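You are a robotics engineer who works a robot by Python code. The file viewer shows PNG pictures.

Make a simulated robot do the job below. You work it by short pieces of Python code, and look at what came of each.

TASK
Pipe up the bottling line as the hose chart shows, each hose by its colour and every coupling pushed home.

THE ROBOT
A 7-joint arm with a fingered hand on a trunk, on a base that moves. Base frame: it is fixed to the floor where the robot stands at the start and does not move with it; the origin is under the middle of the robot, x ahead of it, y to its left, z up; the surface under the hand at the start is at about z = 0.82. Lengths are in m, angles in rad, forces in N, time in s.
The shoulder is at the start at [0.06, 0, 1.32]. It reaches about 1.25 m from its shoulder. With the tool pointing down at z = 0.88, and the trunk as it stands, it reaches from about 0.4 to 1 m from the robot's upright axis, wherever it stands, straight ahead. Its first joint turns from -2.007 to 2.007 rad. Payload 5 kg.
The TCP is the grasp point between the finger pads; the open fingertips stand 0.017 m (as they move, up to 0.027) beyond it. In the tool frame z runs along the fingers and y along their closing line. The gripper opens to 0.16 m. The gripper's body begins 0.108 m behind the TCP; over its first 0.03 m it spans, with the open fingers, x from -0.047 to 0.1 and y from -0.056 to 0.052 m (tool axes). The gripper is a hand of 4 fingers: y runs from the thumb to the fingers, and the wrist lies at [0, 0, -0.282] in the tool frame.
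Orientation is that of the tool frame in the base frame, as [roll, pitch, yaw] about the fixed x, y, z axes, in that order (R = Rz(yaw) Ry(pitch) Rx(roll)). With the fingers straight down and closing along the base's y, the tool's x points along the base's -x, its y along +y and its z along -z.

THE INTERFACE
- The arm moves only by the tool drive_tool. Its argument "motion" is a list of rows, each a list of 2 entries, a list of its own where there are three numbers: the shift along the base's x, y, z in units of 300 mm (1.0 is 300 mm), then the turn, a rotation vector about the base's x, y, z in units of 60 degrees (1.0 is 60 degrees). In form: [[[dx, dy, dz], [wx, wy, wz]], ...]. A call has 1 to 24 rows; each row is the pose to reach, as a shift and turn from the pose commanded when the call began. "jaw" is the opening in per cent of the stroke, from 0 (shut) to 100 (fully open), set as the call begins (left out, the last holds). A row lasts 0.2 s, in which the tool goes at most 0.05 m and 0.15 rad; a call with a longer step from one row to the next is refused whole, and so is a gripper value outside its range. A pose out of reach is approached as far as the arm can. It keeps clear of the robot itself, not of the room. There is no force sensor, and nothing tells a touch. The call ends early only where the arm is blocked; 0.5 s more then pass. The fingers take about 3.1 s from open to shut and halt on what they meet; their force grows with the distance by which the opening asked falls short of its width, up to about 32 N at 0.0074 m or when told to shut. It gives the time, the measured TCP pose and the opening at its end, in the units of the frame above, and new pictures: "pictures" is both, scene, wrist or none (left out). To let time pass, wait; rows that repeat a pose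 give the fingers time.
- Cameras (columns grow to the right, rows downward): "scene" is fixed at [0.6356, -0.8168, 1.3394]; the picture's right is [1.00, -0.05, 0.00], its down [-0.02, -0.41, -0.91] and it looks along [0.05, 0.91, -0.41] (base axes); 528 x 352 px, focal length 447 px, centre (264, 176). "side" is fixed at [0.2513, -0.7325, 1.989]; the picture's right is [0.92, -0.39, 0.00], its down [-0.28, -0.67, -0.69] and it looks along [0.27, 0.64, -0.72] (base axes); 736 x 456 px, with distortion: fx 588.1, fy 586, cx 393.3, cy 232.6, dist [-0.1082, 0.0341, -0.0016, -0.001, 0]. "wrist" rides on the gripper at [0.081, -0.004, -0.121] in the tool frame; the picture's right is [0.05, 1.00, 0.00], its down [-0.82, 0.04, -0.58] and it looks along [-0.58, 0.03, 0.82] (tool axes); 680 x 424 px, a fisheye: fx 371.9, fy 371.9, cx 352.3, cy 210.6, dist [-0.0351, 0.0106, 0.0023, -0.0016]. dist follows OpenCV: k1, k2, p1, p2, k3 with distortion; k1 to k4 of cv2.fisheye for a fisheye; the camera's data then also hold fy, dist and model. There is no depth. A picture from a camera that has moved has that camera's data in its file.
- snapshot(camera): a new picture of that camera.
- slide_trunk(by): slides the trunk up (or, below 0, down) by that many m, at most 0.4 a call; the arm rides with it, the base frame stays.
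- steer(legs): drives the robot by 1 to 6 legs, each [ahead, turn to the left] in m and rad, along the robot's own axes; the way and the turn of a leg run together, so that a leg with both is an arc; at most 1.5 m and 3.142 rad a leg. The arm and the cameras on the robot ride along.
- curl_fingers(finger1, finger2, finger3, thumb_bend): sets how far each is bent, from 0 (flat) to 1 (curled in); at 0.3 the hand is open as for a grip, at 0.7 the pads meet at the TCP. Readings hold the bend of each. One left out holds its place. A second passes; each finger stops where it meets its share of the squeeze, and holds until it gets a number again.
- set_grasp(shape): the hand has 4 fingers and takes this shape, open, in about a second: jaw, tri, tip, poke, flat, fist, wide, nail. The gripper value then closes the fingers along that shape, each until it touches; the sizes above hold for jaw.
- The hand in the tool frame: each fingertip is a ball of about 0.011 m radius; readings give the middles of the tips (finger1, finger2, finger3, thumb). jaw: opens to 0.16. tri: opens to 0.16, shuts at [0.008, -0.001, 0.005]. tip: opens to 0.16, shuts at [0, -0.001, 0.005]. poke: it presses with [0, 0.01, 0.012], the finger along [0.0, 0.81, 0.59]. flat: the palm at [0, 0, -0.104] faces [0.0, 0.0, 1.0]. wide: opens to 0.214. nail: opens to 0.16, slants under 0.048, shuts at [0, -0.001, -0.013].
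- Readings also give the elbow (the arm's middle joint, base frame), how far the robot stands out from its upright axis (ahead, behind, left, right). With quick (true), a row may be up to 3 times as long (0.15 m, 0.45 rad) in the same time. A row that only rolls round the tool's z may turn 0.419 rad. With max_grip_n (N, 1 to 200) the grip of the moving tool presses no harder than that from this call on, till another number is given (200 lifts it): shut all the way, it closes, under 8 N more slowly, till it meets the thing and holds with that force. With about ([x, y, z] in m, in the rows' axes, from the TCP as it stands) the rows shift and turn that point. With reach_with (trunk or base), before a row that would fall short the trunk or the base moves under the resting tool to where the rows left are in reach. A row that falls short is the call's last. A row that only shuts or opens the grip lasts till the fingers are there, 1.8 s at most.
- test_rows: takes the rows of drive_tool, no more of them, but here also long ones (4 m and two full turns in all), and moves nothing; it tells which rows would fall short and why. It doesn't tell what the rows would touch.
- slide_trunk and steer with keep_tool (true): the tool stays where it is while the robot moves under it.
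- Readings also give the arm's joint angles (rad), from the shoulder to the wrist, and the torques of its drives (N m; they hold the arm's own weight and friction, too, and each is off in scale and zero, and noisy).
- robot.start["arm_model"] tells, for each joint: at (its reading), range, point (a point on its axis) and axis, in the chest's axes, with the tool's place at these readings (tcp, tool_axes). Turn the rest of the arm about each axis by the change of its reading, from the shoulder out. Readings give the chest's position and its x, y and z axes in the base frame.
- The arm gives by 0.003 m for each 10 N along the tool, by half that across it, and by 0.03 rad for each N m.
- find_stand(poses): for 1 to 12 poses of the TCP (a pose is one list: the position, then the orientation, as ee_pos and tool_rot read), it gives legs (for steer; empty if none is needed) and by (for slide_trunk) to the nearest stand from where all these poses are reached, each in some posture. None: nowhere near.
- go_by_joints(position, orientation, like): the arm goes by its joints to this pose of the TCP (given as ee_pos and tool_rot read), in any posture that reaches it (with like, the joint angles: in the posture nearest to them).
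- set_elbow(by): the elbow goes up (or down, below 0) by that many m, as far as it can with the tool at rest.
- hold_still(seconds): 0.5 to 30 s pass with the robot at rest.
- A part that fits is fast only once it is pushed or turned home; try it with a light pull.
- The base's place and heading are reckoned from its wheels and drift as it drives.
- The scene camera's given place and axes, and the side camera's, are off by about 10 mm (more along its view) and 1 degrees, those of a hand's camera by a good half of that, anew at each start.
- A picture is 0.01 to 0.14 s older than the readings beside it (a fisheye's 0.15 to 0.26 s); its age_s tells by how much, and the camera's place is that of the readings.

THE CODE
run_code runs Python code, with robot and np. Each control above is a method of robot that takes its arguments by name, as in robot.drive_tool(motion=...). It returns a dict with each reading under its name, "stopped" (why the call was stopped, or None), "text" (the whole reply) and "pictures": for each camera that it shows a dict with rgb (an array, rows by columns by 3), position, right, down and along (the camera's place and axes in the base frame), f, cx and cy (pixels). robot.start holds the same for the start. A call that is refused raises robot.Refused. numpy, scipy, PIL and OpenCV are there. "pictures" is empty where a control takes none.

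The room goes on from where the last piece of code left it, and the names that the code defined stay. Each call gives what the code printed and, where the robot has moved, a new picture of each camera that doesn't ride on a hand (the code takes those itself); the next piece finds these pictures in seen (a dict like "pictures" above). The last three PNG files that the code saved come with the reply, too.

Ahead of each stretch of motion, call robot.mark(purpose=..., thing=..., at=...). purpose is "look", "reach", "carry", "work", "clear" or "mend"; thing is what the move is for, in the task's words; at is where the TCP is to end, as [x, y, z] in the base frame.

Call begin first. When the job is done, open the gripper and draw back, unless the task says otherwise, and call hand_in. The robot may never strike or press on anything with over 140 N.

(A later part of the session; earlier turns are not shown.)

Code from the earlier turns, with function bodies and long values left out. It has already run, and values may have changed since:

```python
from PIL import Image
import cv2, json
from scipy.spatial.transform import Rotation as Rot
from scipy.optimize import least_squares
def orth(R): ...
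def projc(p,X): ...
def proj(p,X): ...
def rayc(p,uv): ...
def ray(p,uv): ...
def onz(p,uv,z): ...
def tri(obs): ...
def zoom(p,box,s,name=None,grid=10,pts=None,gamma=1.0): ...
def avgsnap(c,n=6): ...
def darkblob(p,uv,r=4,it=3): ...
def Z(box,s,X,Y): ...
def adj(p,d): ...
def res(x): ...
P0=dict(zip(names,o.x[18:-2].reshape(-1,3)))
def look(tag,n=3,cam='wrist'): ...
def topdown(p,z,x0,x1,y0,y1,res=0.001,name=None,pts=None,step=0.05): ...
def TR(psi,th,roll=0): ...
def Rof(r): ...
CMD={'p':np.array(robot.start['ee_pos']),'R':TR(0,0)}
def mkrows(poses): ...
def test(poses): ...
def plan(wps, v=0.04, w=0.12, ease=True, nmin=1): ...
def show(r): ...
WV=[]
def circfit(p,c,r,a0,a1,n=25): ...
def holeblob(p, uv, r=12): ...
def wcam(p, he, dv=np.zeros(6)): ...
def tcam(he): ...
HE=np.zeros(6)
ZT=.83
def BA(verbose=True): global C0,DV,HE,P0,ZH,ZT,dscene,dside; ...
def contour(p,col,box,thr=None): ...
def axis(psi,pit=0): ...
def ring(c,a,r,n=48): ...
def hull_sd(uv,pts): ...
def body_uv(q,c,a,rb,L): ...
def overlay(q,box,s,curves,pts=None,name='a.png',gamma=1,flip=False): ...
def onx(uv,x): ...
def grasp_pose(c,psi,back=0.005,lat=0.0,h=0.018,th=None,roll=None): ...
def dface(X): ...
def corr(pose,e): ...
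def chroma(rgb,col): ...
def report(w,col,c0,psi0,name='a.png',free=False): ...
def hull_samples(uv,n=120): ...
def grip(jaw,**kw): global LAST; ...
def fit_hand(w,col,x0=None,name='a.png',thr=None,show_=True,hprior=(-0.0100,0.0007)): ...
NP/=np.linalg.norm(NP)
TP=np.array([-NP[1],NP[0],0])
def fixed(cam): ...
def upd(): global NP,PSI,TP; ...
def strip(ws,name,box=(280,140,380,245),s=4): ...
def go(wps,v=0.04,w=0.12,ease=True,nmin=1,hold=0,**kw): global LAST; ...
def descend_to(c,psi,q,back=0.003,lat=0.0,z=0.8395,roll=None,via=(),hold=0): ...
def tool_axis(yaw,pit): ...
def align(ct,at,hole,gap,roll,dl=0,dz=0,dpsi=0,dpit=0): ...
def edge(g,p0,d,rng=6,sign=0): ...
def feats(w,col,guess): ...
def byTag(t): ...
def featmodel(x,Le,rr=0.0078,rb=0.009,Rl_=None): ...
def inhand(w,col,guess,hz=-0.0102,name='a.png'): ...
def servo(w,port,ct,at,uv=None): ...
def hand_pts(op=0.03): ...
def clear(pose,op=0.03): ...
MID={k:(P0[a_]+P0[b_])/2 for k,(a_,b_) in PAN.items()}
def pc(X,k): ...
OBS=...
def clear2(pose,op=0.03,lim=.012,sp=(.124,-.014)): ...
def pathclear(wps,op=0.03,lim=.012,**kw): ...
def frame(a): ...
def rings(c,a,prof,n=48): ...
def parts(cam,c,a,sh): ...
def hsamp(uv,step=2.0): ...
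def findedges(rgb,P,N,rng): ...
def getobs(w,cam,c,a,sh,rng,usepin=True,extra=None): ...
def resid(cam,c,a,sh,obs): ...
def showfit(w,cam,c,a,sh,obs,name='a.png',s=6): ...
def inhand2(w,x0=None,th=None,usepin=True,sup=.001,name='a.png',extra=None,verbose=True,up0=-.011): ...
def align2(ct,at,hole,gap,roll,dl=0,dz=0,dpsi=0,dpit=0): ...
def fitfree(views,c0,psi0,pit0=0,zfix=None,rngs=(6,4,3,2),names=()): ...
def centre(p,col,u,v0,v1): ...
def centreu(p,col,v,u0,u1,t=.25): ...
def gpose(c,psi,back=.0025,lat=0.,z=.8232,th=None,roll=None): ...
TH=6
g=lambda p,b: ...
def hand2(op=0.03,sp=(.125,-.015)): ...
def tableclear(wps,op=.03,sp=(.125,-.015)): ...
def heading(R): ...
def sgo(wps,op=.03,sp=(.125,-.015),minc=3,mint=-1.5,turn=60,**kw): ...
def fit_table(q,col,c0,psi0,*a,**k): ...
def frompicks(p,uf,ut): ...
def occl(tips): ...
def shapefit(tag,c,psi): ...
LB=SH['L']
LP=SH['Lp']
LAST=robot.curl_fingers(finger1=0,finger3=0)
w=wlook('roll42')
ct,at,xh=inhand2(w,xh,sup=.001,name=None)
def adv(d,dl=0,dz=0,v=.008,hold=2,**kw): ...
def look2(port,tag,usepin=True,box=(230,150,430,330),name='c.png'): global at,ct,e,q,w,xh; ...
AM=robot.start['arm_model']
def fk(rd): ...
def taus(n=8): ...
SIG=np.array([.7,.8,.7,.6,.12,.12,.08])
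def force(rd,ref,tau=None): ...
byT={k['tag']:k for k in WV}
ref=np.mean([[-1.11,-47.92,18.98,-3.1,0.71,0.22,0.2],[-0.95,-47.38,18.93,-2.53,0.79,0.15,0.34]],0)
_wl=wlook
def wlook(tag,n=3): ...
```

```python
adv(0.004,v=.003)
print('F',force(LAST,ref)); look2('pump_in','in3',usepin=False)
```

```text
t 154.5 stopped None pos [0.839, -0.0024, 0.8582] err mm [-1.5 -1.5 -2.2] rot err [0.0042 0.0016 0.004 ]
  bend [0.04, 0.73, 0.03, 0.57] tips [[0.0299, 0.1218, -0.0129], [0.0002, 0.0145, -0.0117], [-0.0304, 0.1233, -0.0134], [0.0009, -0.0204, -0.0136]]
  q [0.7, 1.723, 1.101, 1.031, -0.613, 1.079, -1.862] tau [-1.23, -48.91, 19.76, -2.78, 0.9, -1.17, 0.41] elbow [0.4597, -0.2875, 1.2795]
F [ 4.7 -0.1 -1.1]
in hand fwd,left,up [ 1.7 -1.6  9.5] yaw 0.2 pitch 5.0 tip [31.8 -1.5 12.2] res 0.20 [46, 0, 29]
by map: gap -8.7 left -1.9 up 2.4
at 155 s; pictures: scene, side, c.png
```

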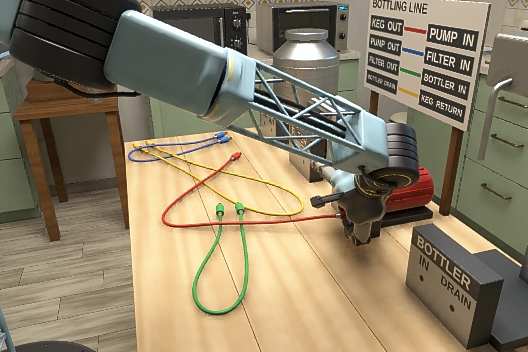

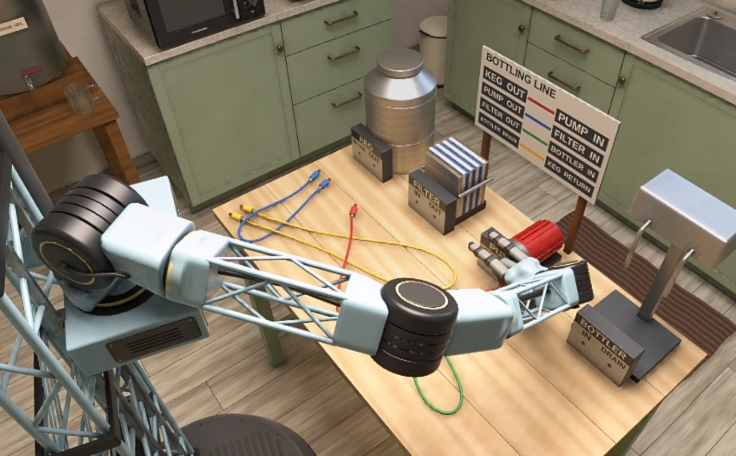

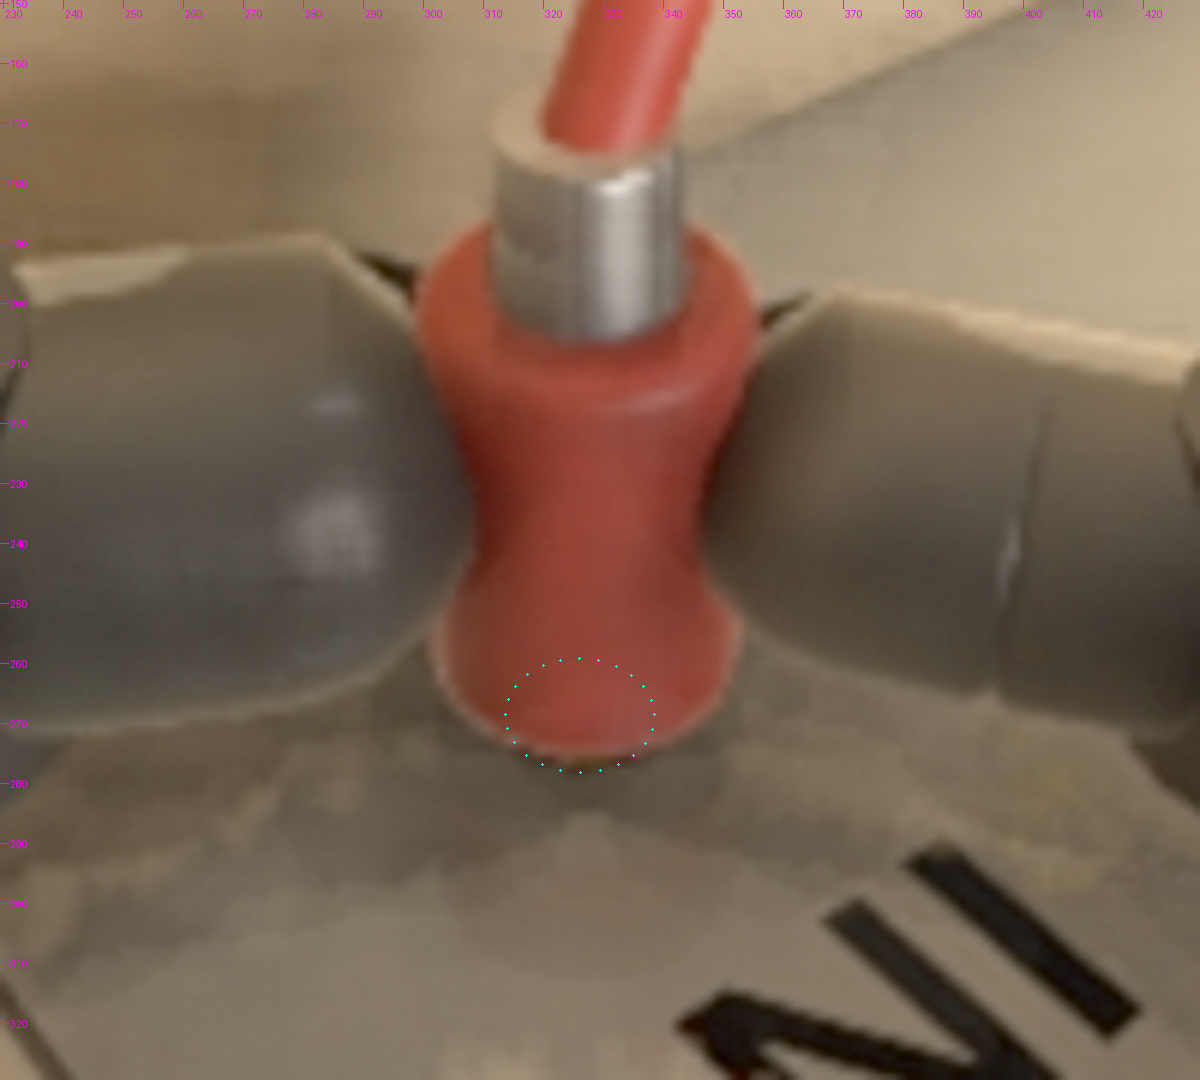

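```python
adv(0.0075,v=.003)
print('F',force(LAST,ref)); look2('pump_in','in4',usepin=False)
```

```text
t 155.8 stopped None pos [0.8468, -0.0001, 0.8593] err mm [-1.  -1.1 -1.1] rot err [0.0042 0.0016 0.004 ]
  bend [0.04, 0.73, 0.03, 0.57] tips [[0.0299, 0.1218, -0.0129], [0.0002, 0.0145, -0.0117], [-0.0304, 0.1233, -0.0134], [0.0009, -0.0204, -0.0136]]
  q [0.684, 1.726, 1.105, 1.004, -0.607, 1.091, -1.869] tau [-2.27, -49.38, 21.78, -5.27, 1.16, -2.56, 0.26] elbow [0.4623, -0.282, 1.2757]
F [ 9.9 -0.4 -1.6]
in hand fwd,left,up [ 1.1 -1.5  9.8] yaw 0.1 pitch 3.6 tip [31.2 -1.5 11.7] res 0.19 [46, 0, 29]
by map: gap -16.2 left -1.9 up 2.5
at 156 s; pictures: scene, side, c.png
```

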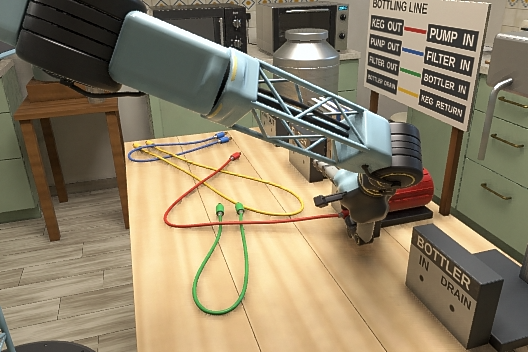

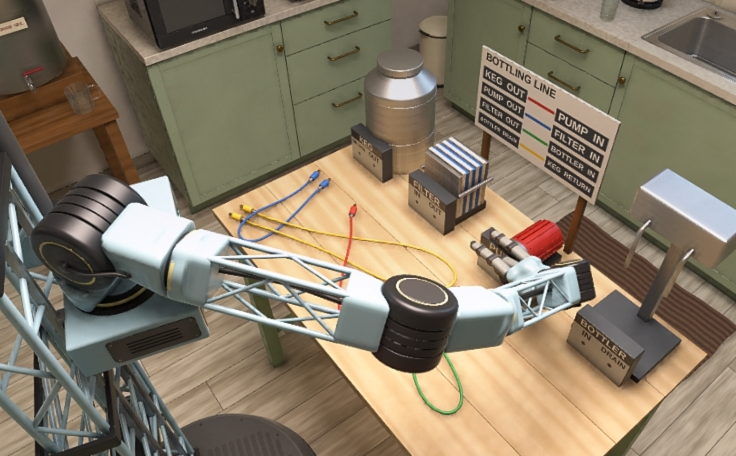

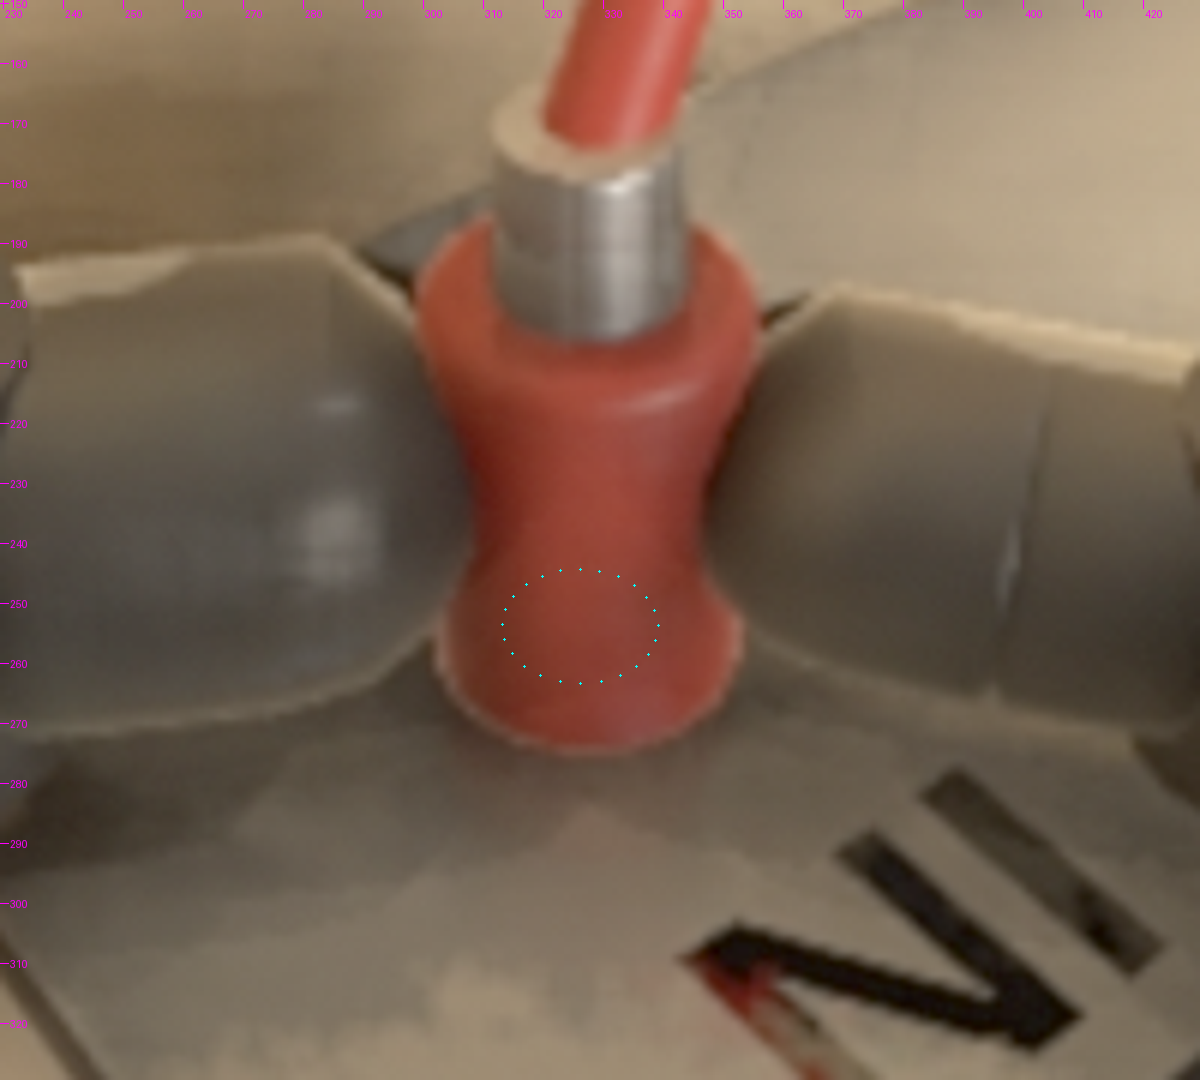

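```python
wprev=w
adv(0.002,v=.003)
print('F',force(LAST,ref)); look2('pump_in','in5',usepin=False)
def shift(w0,w1,box):
    g=lambda p:cv2.GaussianBlur(p['rgb'].astype(np.float32).mean(2),(0,0),.8)
    a,b=g(w0),g(w1); x0,y0,x1,y1=box; T=a[y0:y1,x0:x1]; m=16
    r=cv2.matchTemplate(b[y0-m:y1+m,x0-m:x1+m],T,cv2.TM_CCOEFF_NORMED); j,i=np.unravel_index(r.argmax(),r.shape)
    f=lambda u:(u[0]-u[2])/(2*(u[0]-2*u[1]+u[2]))
    return np.round([i-m+f(r[j,i-1:i+2]),j-m+f(r[j-1:j+2,i])],2)
print('panel shift px',shift(wprev,w,(360,272,428,328)),'plug',shift(wprev,w,(305,170,350,215)))
```

```text
t 156.6 stopped None pos [0.8467, 0.0002, 0.8589] err mm [-3.  -1.3 -1.5] rot err [0.0022 0.0013 0.0018]
  bend [0.04, 0.73, 0.03, 0.57] tips [[0.0299, 0.1218, -0.0129], [0.0002, 0.0145, -0.0117], [-0.0304, 0.1233, -0.0134], [-0.0006, -0.0189, -0.0151]]
  q [0.689, 1.724, 1.114, 1.009, -0.616, 1.094, -1.859] tau [-2.76, -50.61, 22.74, -4.91, 1.17, -3.9, 0.19] elbow [0.4631, -0.2802, 1.27]
F [14.5 -0.4 -3.1]
in hand fwd,left,up [ 0.8 -1.1  9.9] yaw 0.8 pitch 3.1 tip [30.9 -0.7 11.6] res 0.19 [41, 0, 30]
by map: gap -16.2 left -1.3 up 2.8
panel shift px [ 0.67 -0.79] plug [ 0.68 -0.03]
at 157 s; pictures: scene, side, c.png
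```

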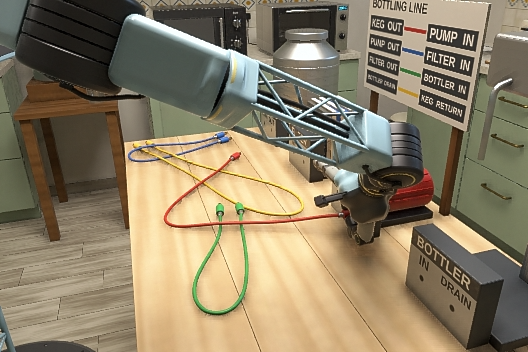

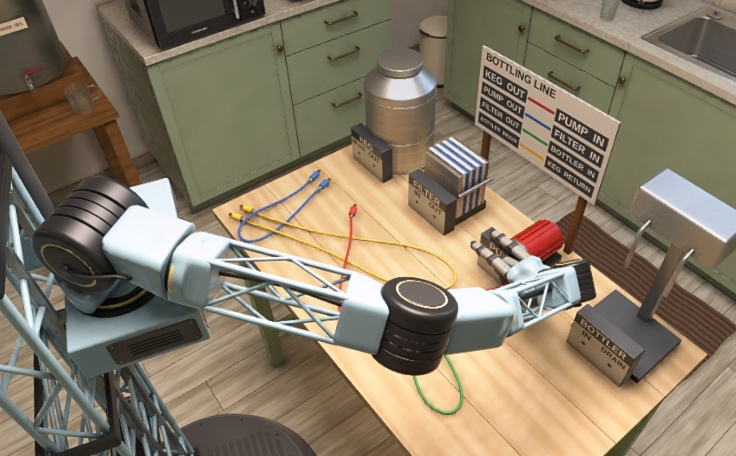

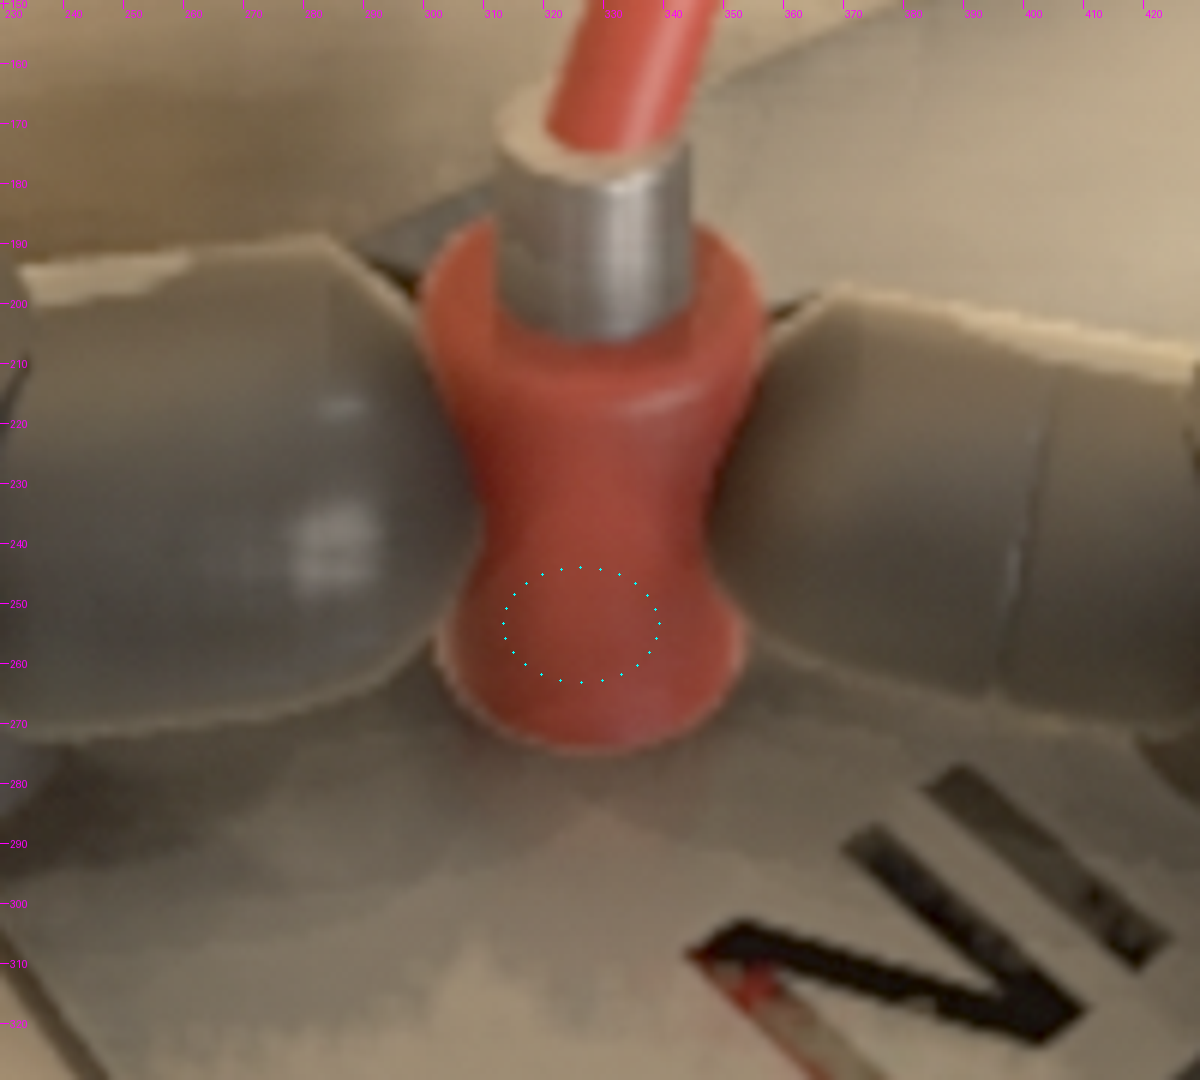

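```python
byT={k['tag']:k for k in WV}
def panelview(w_,port,res=.00025,l=(-.03,.06),u=(-.02,.05),q_=None):
    q_=q_ or wcam(w_,HE); ls=np.arange(l[0],l[1],res); us=np.arange(u[0],u[1],res); LL,UU=np.meshgrid(ls,us)
    X=P0[port]+np.outer(LL.ravel(),TP)+np.outer(UU.ravel(),[0,0,1.]); uv=proj(q_,X).reshape(len(us),len(ls),2).astype(np.float32)
    return cv2.remap(w_['rgb'],uv[...,0],uv[...,1],cv2.INTER_CUBIC)
def letteroff(w0,w1,port,box=(.0,0,0,0),res=.00025,l=(-.03,.06),u=(-.02,.05),lb=(-.014,.014),ub=(.016,.036)):
    g=lambda im:cv2.GaussianBlur(im.astype(np.float32).mean(2),(0,0),1.)
    a,b=g(panelview(w0,port)),g(panelview(w1,port)); x0,x1=[int((k-l[0])/res) for k in lb]; y0,y1=[int((k-u[0])/res) for k in ub]; m=16
    r=cv2.matchTemplate(b[y0-m:y1+m,x0-m:x1+m],a[y0:y1,x0:x1],cv2.TM_CCOEFF_NORMED); j,i=np.unravel_index(r.argmax(),r.shape)
    f=lambda u:(u[0]-u[2])/(2*(u[0]-2*u[1]+u[2]))
    return np.array([i-m+f(r[j,i-1:i+2]),j-m+f(r[j-1:j+2,i])])*res,r.max()
ims=[panelview(byT[t],'pump_in')[::-1,::-1] for t in('roll42','gap3','in5')]
Image.fromarray(np.hstack(ims)).resize((1440,373)).save('a.png')
h0=np.array([.0002,.0002])
for t in ('gap3','gap-3','gap-7','in3','in4','in5'):
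    w_=byT[t]; off,sc=letteroff(byT['roll42'],w_,'pump_in'); q_=wcam(w_,HE); H=P0['pump_in']+TP*(h0+off)[0]+np.array([0,0,(h0+off)[1]])
    c_,a_,_=inhand2(w_,xh,sup=.0004,name=None,usepin=False,verbose=False)
    F=q_['tcp']+q_['Rtool']@(c_+a_*LB/2); d=ray(q_,proj(q_,H)[0])
    # slide the hole along its ray until it lies on the plug's axis
    A=q_['Rtool']@a_; s=np.linalg.lstsq(np.stack([A,-d],1),H-F,rcond=None)[0]
    print(t,np.round(off*1000,1),round(sc,2),'body front to hole along the axis %.1f mm, ray shift %.1f'%(s[0]*1000,s[1]*1000))
```

```text
gap3 [-0.6  0.2] 0.95 body front to hole along the axis 19.2 mm, ray shift -0.3
gap-3 [0.2 0.7] 0.93 body front to hole along the axis 11.1 mm, ray shift -3.2
gap-7 [ 0.9 -0.4] 0.91 body front to hole along the axis 8.4 mm, ray shift -3.7
in3 [0.2 0.2] 0.85 body front to hole along the axis 4.9 mm, ray shift -3.7
in4 [-0.7  1. ] 0.68 body front to hole along the axis -1.2 mm, ray shift -1.7
in5 [-0.3  1. ] 0.67 body front to hole along the axis -1.4 mm, ray shift -1.9
at 157 s; pictures: a.png
```

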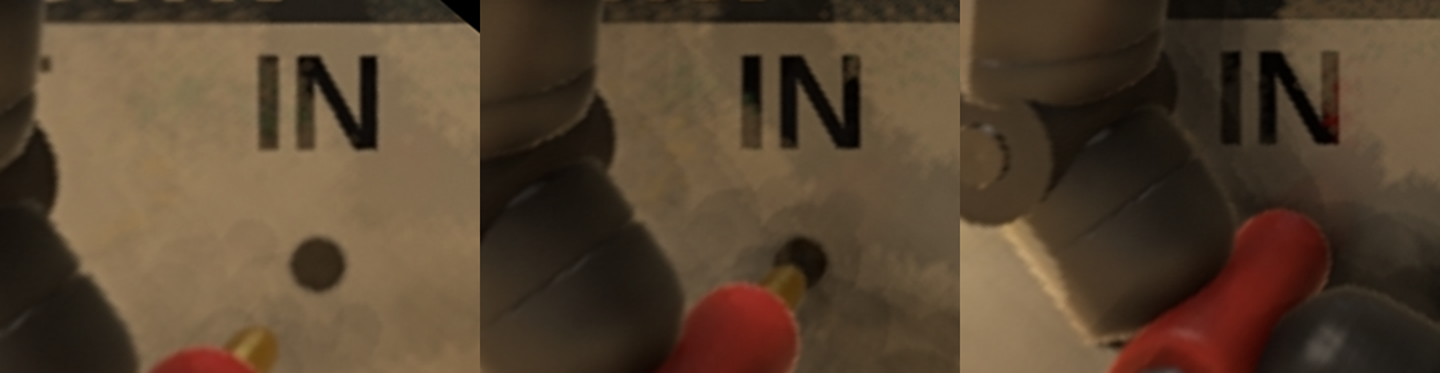

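```python
def depth(w_,wref,port,h0,xh_):
    off,sc=letteroff(wref,w_,port); q_=wcam(w_,HE); H=P0[port]+TP*(h0+off)[0]+np.array([0,0,(h0+off)[1]])
    c_,a_,_=inhand2(w_,xh_,sup=.0004,name=None,usepin=False,verbose=False)
    F=q_['tcp']+q_['Rtool']@(c_+a_*LB/2); d=ray(q_,proj(q_,H)[0]); A=q_['Rtool']@a_; s=np.linalg.lstsq(np.stack([A,-d],1),H-F,rcond=None)[0]
    print('body front to panel %.1f mm (ray shift %.1f, match %.2f)'%(s[0]*1000,s[1]*1000,sc)); return s[0]
wprev=w
adv(-0.007,v=.004)
print('F',force(LAST,ref)); look2('pump_in','pull',usepin=False); depth(w,byT['roll42'],'pump_in',h0,xh)
print('panel shift px',shift(wprev,w,(360,272,428,328)),'plug',shift(wprev,w,(305,170,350,215)))
```

```text
t 157.4 stopped None pos [0.8448, -0.0006, 0.8594] err mm [ 1.9 -0.3 -1. ] rot err [0.0022 0.0013 0.0028]
  bend [0.04, 0.73, 0.03, 0.57] tips [[0.0299, 0.1218, -0.0129], [0.0002, 0.0145, -0.0117], [-0.0304, 0.1233, -0.0134], [-0.0003, -0.0191, -0.0138]]
  q [0.693, 1.721, 1.112, 1.018, -0.616, 1.089, -1.859] tau [0.24, -46.12, 16.77, -2.23, 0.56, 1.13, 0.27] elbow [0.465, -0.2829, 1.2713]
F [-3.6 -0.  -0.2]
in hand fwd,left,up [ 1.3 -1.3 10. ] yaw 0.2 pitch 2.8 tip [31.4 -1.2 11.5] res 0.20 [40, 0, 31]
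by map: gap -15.2 left -1.6 up 2.7
body front to panel -1.2 mm (ray shift -2.9, match 0.70)
panel shift px [-0.55  0.61] plug [-0.2   1.55]
at 157 s; pictures: scene, side, c.png
```

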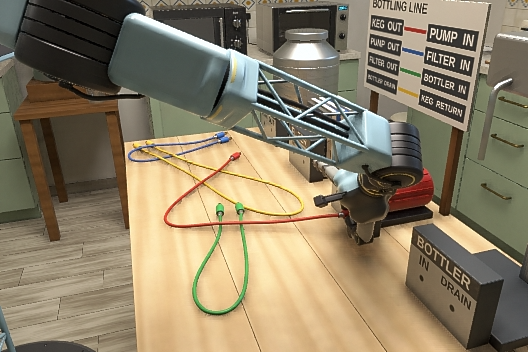

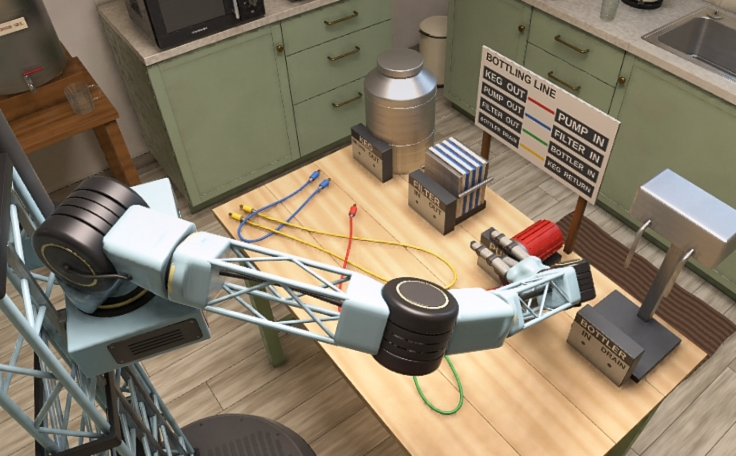

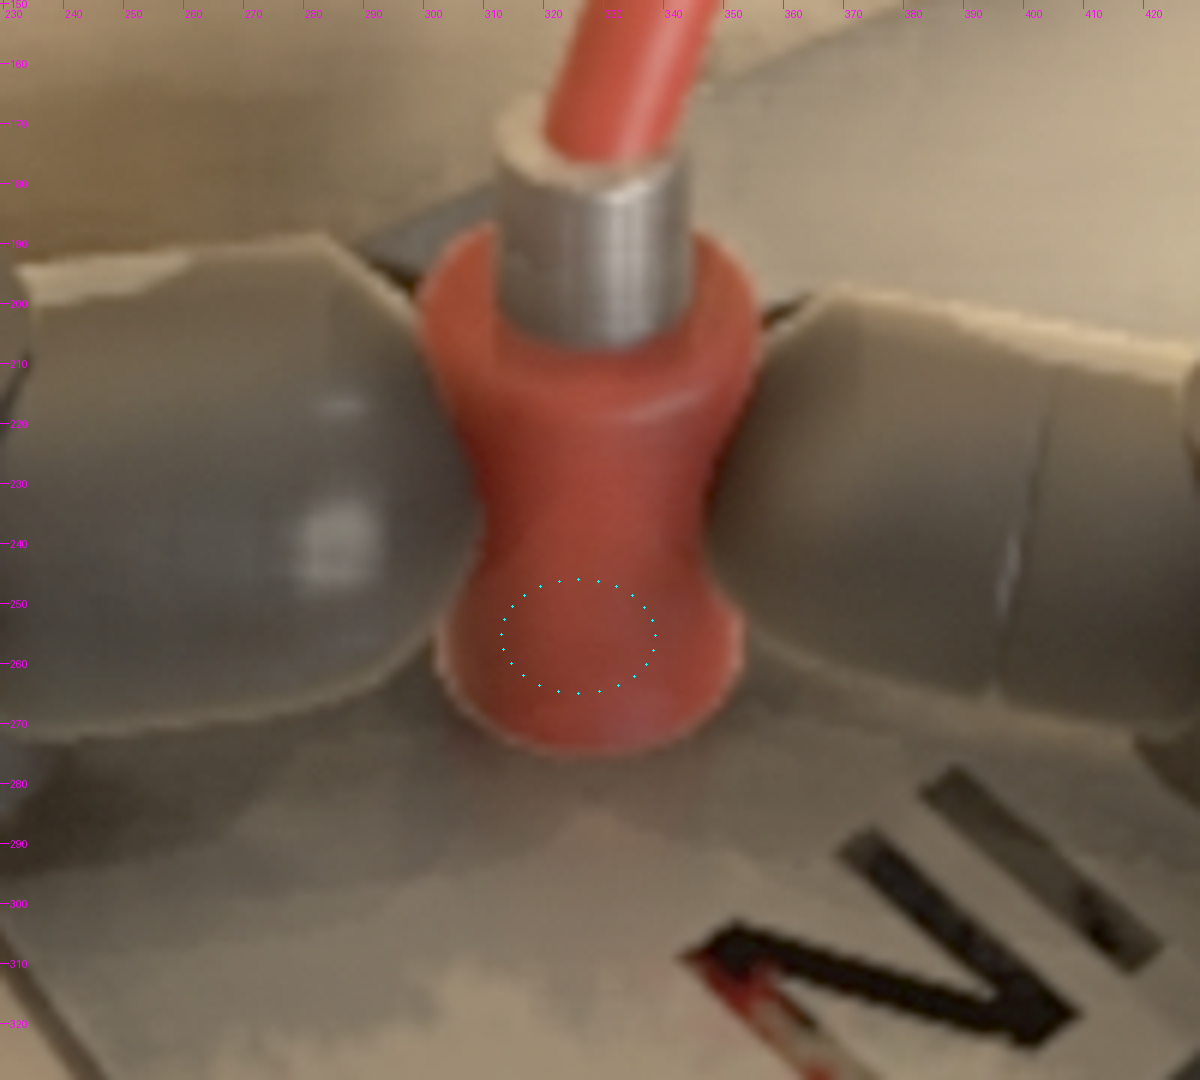

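```python
wprev=w
adv(-0.0017,v=.004)
print('F',force(LAST,ref)); look2('pump_in','pull2',usepin=False,name=None) if False else None
w=wlook('pull2'); depth(w,byT['roll42'],'pump_in',h0,xh)
print('panel shift px',shift(wprev,w,(360,272,428,328)),'plug',shift(wprev,w,(305,170,350,215)))
```

```text
t 158.1 stopped None pos [0.8444, -0.0004, 0.8591] err mm [ 3.1  0.3 -1.3] rot err [0.0022 0.0013 0.0028]
  bend [0.04, 0.73, 0.03, 0.57] tips [[0.0299, 0.1218, -0.0129], [0.0002, 0.0145, -0.0117], [-0.0304, 0.1233, -0.0134], [-0.0003, -0.0191, -0.0138]]
  q [0.695, 1.721, 1.11, 1.021, -0.616, 1.089, -1.859] tau [0.85, -43.31, 13.66, -1.75, 0.46, 2.78, 0.19] elbow [0.465, -0.2829, 1.2713]
F [-9.4  0.8 -0.1]
body front to panel -0.8 mm (ray shift -3.5, match 0.70)
panel shift px [-0.86  1.15] plug [-0.   0.2]
at 158 s; pictures: scene, side
```

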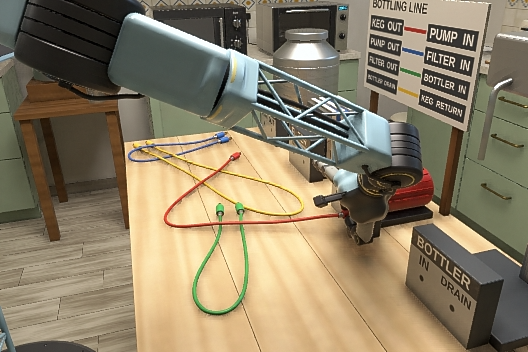

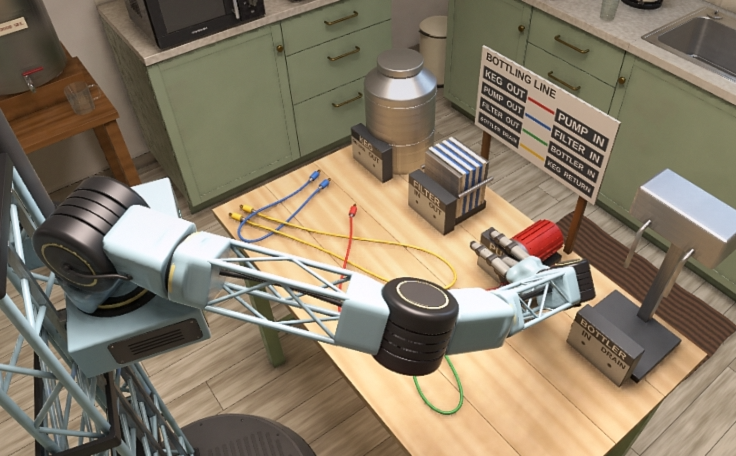

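```python
Sc=fixed('scene'); Sd=fixed('side')
zoom(Sd,(320,40,460,240),5,'a.png'); zoom(Sc,(200,20,360,180),6,'b.png')
```

```text
at 158 s; pictures: a.png, b.png
```

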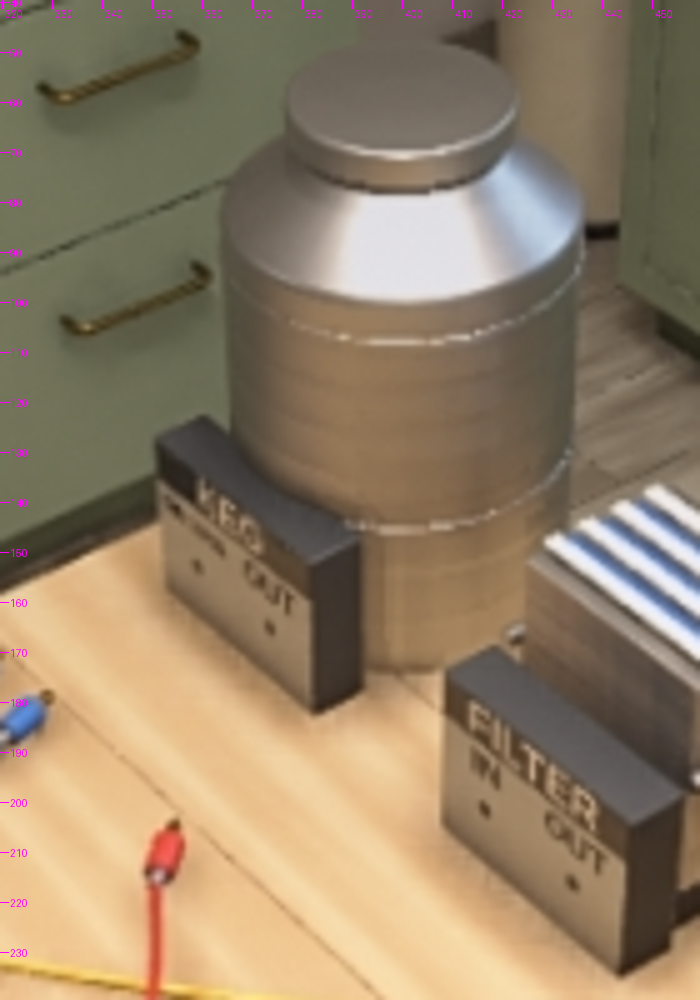

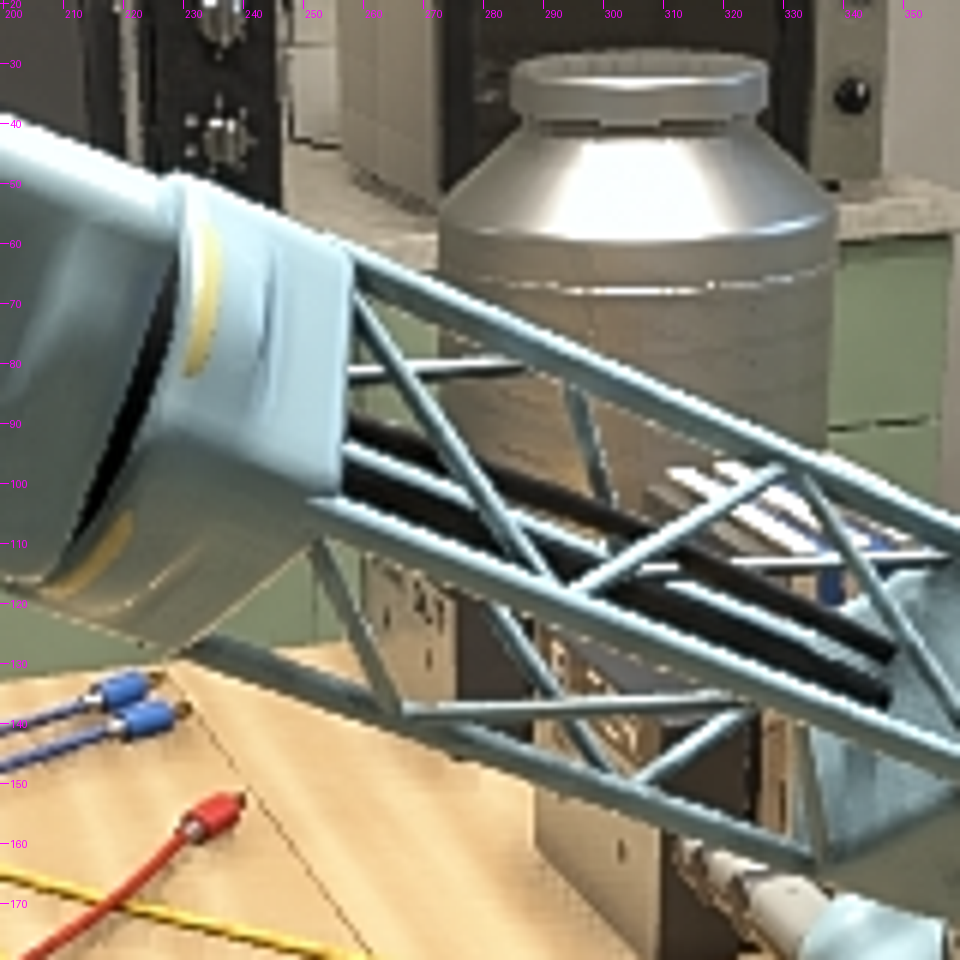

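```python
def kres(x):
    out=[]
    for p_,uvs in ((Sd,[(363.7,83),(436.2,83),(365.7,120),(434,122)]),(Sc,[(272.6,57),(338.6,55),(337,92)])):
        for uv in uvs:
            d=ray(p_,np.array(uv,float))[:2]; d=d/np.linalg.norm(d); v=x[:2]-p_['position'][:2]; out.append(abs(d[0]*v[1]-d[1]*v[0])-x[2])
    return out
o=least_squares(kres,[.81,.61,.09]); print(o.x,np.round(o.fun,4),pc(np.r_[o.x[:2],ZT],'keg'))
KEG=o.x
print(frompicks(Sc,(230.7,158.3),(240,152.5))); print(frompicks(Sd,(351,215.5),(354,204)))
c1,psi1,_=frompicks(Sd,(351,215.5),(354,204))
x=fitfree([(Sc,Sc),(Sd,Sd)],c1,psi1,zfix=ZT+.0091,names=['a.png','b.png']); print(x); c1=x[:3]; psi1=x[3]
```

```text
[0.834 0.615 0.104] [ 0.0006 -0.0001 -0.0008 -0.0001  0.0002 -0.0008  0.001 ] [ 0.128  -0.0018  0.    ]
(array([0.6037, 0.4186, 0.8294]), 58.49310107478929, 0.05208093035834366)
(array([0.6027, 0.4217, 0.8294]), 59.39544733869888, 0.048186924470372164)
[ 0.6043  0.4187  0.8295 64.7807 -0.0013]
at 158 s; pictures: a.png, b.png
```

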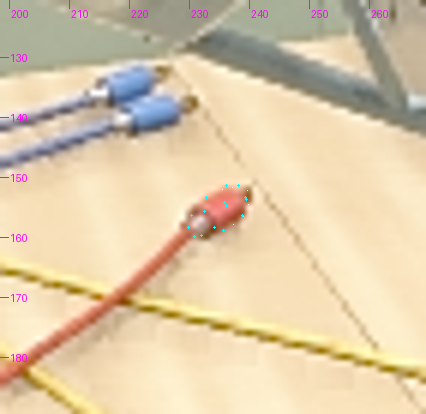

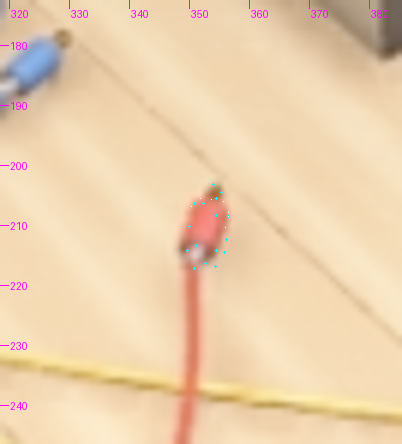

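```python
def clear2(pose,op=0.03,lim=.012,sp=(.124,-.014)):
    P,N=hand2(op,sp); X=pose[0]+P[:,:3]@pose[1].T; out={}
    def rec(nm,d):
        if d.min()>lim: return
        for n in set(N):
            if d[N==n].min()<lim: out[nm+'/'+n]=round(float(d[N==n].min())*1000,1)
    for nm,k,(a0,a1),hw,(z0,z1) in OBS:
        L=np.stack([(X-MID[k])@NP-(a0+a1)/2,(X-MID[k])@TP,X[:,2]-ZT-(z0+z1)/2],1)
        rec(nm,np.linalg.norm(np.maximum(np.abs(L)-[(a1-a0)/2,hw,(z1-z0)/2],0),axis=1)-P[:,3])
    rec('kegbody',np.hypot(np.maximum(np.linalg.norm(X[:,:2]-KEG[:2],axis=1)-KEG[2],0),np.maximum(X[:,2]-ZT-.33,0))-P[:,3])
    return out
TH0=TH
for port,rolls in (('keg_out',(42,46)),('fil_out',(42,)),('bot_drain',(42,)),('keg_ret',(0,8)),('fil_in',(0,8)),('pump_out',(0,8)),('bot_in',(0,8))):
    for th in (6,9,12):
        TH=th; Rh_=TR(0,th); c_=Rh_.T@np.array([.003-.013*np.sin(np.radians(th)),-.0016,.0094]); a_=Rh_.T@axis(0)
        for ro in rolls:
            cl=clear2(align2(c_,a_,P0[port],-LP-.001,ro),op=.011,sp=(.124,-.0145),lim=.01)
            print(port,th,ro,{k:v for k,v in cl.items() if not k.endswith('f2')})
TH=TH0
```

```text
keg_out 6 42 {'keg/f3': 3.1, 'keg/thumb': 2.2, 'kegbody/f3': 1.9}
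keg_out 6 46 {'keg/f3': 8.7, 'keg/thumb': 2.2, 'kegbody/f3': 1.6}
keg_out 9 42 {'keg/f3': 4.2, 'keg/thumb': 2.8, 'kegbody/f3': 3.8}
keg_out 9 46 {'keg/f3': 9.3, 'keg/thumb': 2.8, 'kegbody/f3': 3.1}
keg_out 12 42 {'keg/f3': 5.2, 'keg/thumb': 2.9, 'kegbody/f3': 5.4}
keg_out 12 46 {'keg/f3': 10.0, 'keg/thumb': 2.9, 'kegbody/f3': 4.6}
fil_out 6 42 {'fil/f3': 3.1, 'fil/thumb': 2.3}
fil_out 9 42 {'fil/f3': 4.2, 'fil/thumb': 2.9}
fil_out 12 42 {'fil/f3': 5.2, 'fil/thumb': 2.9}
bot_drain 6 42 {'bot/f3': 3.1, 'bot/thumb': 2.4}
bot_drain 9 42 {'bot/f3': 4.2, 'bot/thumb': 2.9}
bot_drain 12 42 {'bot/f3': 5.2, 'bot/thumb': 3.0}
keg_ret 6 0 {'keg/f3': 1.5, 'keg/thumb': 2.5, 'kegbody/palm': 4.4, 'kegbody/box': -6.0, 'kegbody/body': 5.7}
keg_ret 6 8 {'keg/f3': -1.2, 'keg/thumb': 2.5, 'kegbody/palm': 4.4, 'kegbody/box': -11.6, 'kegbody/body': 1.8}
keg_ret 9 0 {'keg/f3': 2.1, 'keg/thumb': 3.1, 'kegbody/box': 0.8}
keg_ret 9 8 {'keg/f3': -0.5, 'keg/thumb': 3.1, 'kegbody/box': -4.5, 'kegbody/body': 9.4}
keg_ret 12 0 {'keg/f3': 3.0, 'keg/thumb': 3.2, 'kegbody/box': 7.6}
keg_ret 12 8 {'keg/f3': 0.2, 'keg/thumb': 3.2, 'kegbody/box': 2.6}
fil_in 6 0 {'fil/f3': 1.9, 'fil/thumb': 2.4, 'plates/box': 2.2}
fil_in 6 8 {'fil/f3': -0.8, 'fil/thumb': 2.4, 'plates/box': 2.2}
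fil_in 9 0 {'fil/f3': 2.5, 'fil/thumb': 3.0, 'plates/box': 9.4}
fil_in 9 8 {'fil/f3': -0.1, 'fil/thumb': 3.0, 'plates/box': 9.4}
fil_in 12 0 {'fil/f3': 3.4, 'fil/thumb': 3.1}
fil_in 12 8 {'fil/f3': 0.5, 'fil/thumb': 3.1}
pump_out 6 0 {'pump/f3': 2.1, 'pump/thumb': 2.2}
pump_out 6 8 {'pump/f3': -0.6, 'pump/thumb': 2.2}
pump_out 9 0 {'pump/f3': 2.8, 'pump/thumb': 2.9}
pump_out 9 8 {'pump/f3': 0.1, 'pump/thumb': 2.9}
pump_out 12 0 {'pump/f3': 3.5, 'pump/thumb': 2.9}
pump_out 12 8 {'pump/f3': 0.7, 'pump/thumb': 2.9}
bot_in 6 0 {'bot/f3': 2.2, 'bot/thumb': 2.3}
bot_in 6 8 {'bot/f3': -0.6, 'bot/thumb': 2.3}
bot_in 9 0 {'bot/f3': 2.8, 'bot/thumb': 2.9}
bot_in 9 8 {'bot/f3': 0.1, 'bot/thumb': 2.9}
bot_in 12 0 {'bot/f3': 3.6, 'bot/thumb': 3.0}
bot_in 12 8 {'bot/f3': 0.7, 'bot/thumb': 3.0}
at 158 s; pictures: none, as the robot has not moved
```

```python
adv(0.005,v=.005,hold=1); print('F',force(LAST,ref))
robot.mark(purpose='clear',thing='red hose coupling in PUMP IN',at=[0.80,-0.02,0.91])
go([(CMD['p']-NP*.0015,CMD['R'])],hold=2,jaw=18,max_grip_n=8)
TH=10; ROLL=2.1; psi1=61
R_=CMD['R']; p_=CMD['p']
wps=[(p_-NP*.018-R_[:,2]*.012,R_),(p_-NP*.055+[0,-.005,.055],TR(17,7,33)),(np.array([0.69,0.19,0.925]),TR(36,9,14)),(np.array([0.612,0.395,0.885]),TR(57,10,3)),gpose(c1,psi1,z=.851)]
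print(pathclear(wps),tableclear(wps))
sgo(wps[:2],minc=1.5,v=0.018,w=0.1,ease=True) if False else None
robot.mark(purpose='reach',thing='red hose coupling',at=[float(c1[0]),float(c1[1]),0.823])
sgo(wps,minc=1.5,turn=100,v=0.032,w=0.12,hold=2)
w=wlook('aboveR1n'); q=wcam(w,HE)
c1,a_,rb,L_,psi1,e_,pts=fit_table(q,'red',c1,psi1,False,span=0.0075); print(c1,psi1,e_)
x=fitfree([(w,q)],c1,psi1,zfix=ZT+.009,rngs=(4,3,2),names=['a.png']); print(x, q['tcp']-CMD['p'])
zoom(w,(0,0,680,424),1.6,'c.png',grid=50,gamma=.8)
Sc=fixed('scene'); zoom(Sc,(300,180,390,240),10,'b.png')
```

```text
t 158.6 stopped None pos [0.8449, -0.0003, 0.8591] err mm [-1.2 -0.9 -1.3] rot err [0.0009 0.003  0.0027]
  bend [0.04, 0.73, 0.03, 0.57] tips [[0.0299, 0.1218, -0.0129], [0.0002, 0.0145, -0.0117], [-0.0304, 0.1233, -0.0134], [-0.0004, -0.0202, -0.015]]
  q [0.688, 1.723, 1.11, 1.011, -0.614, 1.094, -1.861] tau [-1.07, -48.25, 20.51, -3.19, 0.86, -0.78, 0.42] elbow [0.4629, -0.2826, 1.2708]
F [ 3.4 -0.2 -0.4]
t 159.7 stopped None pos [0.845, 0.0008, 0.859] err mm [ 0.3  0.6 -1.4] rot err [0.0024 0.0003 0.0018]
  bend [0.04, 0.69, 0.03, 0.52] tips [[0.0298, 0.1233, -0.0128], [-0.0007, 0.0228, -0.0118], [-0.0293, 0.121, -0.0119], [-0.0002, -0.0261, -0.0136]]
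  q [0.689, 1.721, 1.11, 1.014, -0.614, 1.091, -1.859] tau [-1.43, -47.5, 19.21, -2.12, 0.97, 0.44, 0.21] elbow [0.4634, -0.2787, 1.27]
{'pump/f3': (6.9, [0.839, -0.005, 0.863])} {'thumb': 4.9}
near: {'pump/f3': (8.3, [0.839, -0.005, 0.863])} table: {'thumb': 4.9}
t 164.4 stopped None pos [0.6045, 0.4192, 0.8492] err mm [ 2.  -0.2 -1.8] rot err [-0.0029 -0.0002 -0.0019]
  bend [0.02, 0.68, 0.01, 0.53] tips [[0.0299, 0.1239, -0.015], [0.0003, 0.0246, -0.0113], [-0.0298, 0.1246, -0.0151], [-0.0007, -0.0273, -0.014]]
  q [-0.122, 1.257, 0.646, 1.73, -1.363, 0.478, -1.004] tau [-0.4, -43.97, 14.26, -3.7, -0.03, -0.47, 0.16] elbow [0.5402, 0.0845, 1.4876]
[0.6038 0.4235 0.8294] 56.63551666711652 1.0899805650898207
[ 0.6043  0.4239  0.8296 56.0104  0.1764] [ 0.0018 -0.0001 -0.0014]
at 164 s; pictures: scene, side, a.png, c.png, b.png
```

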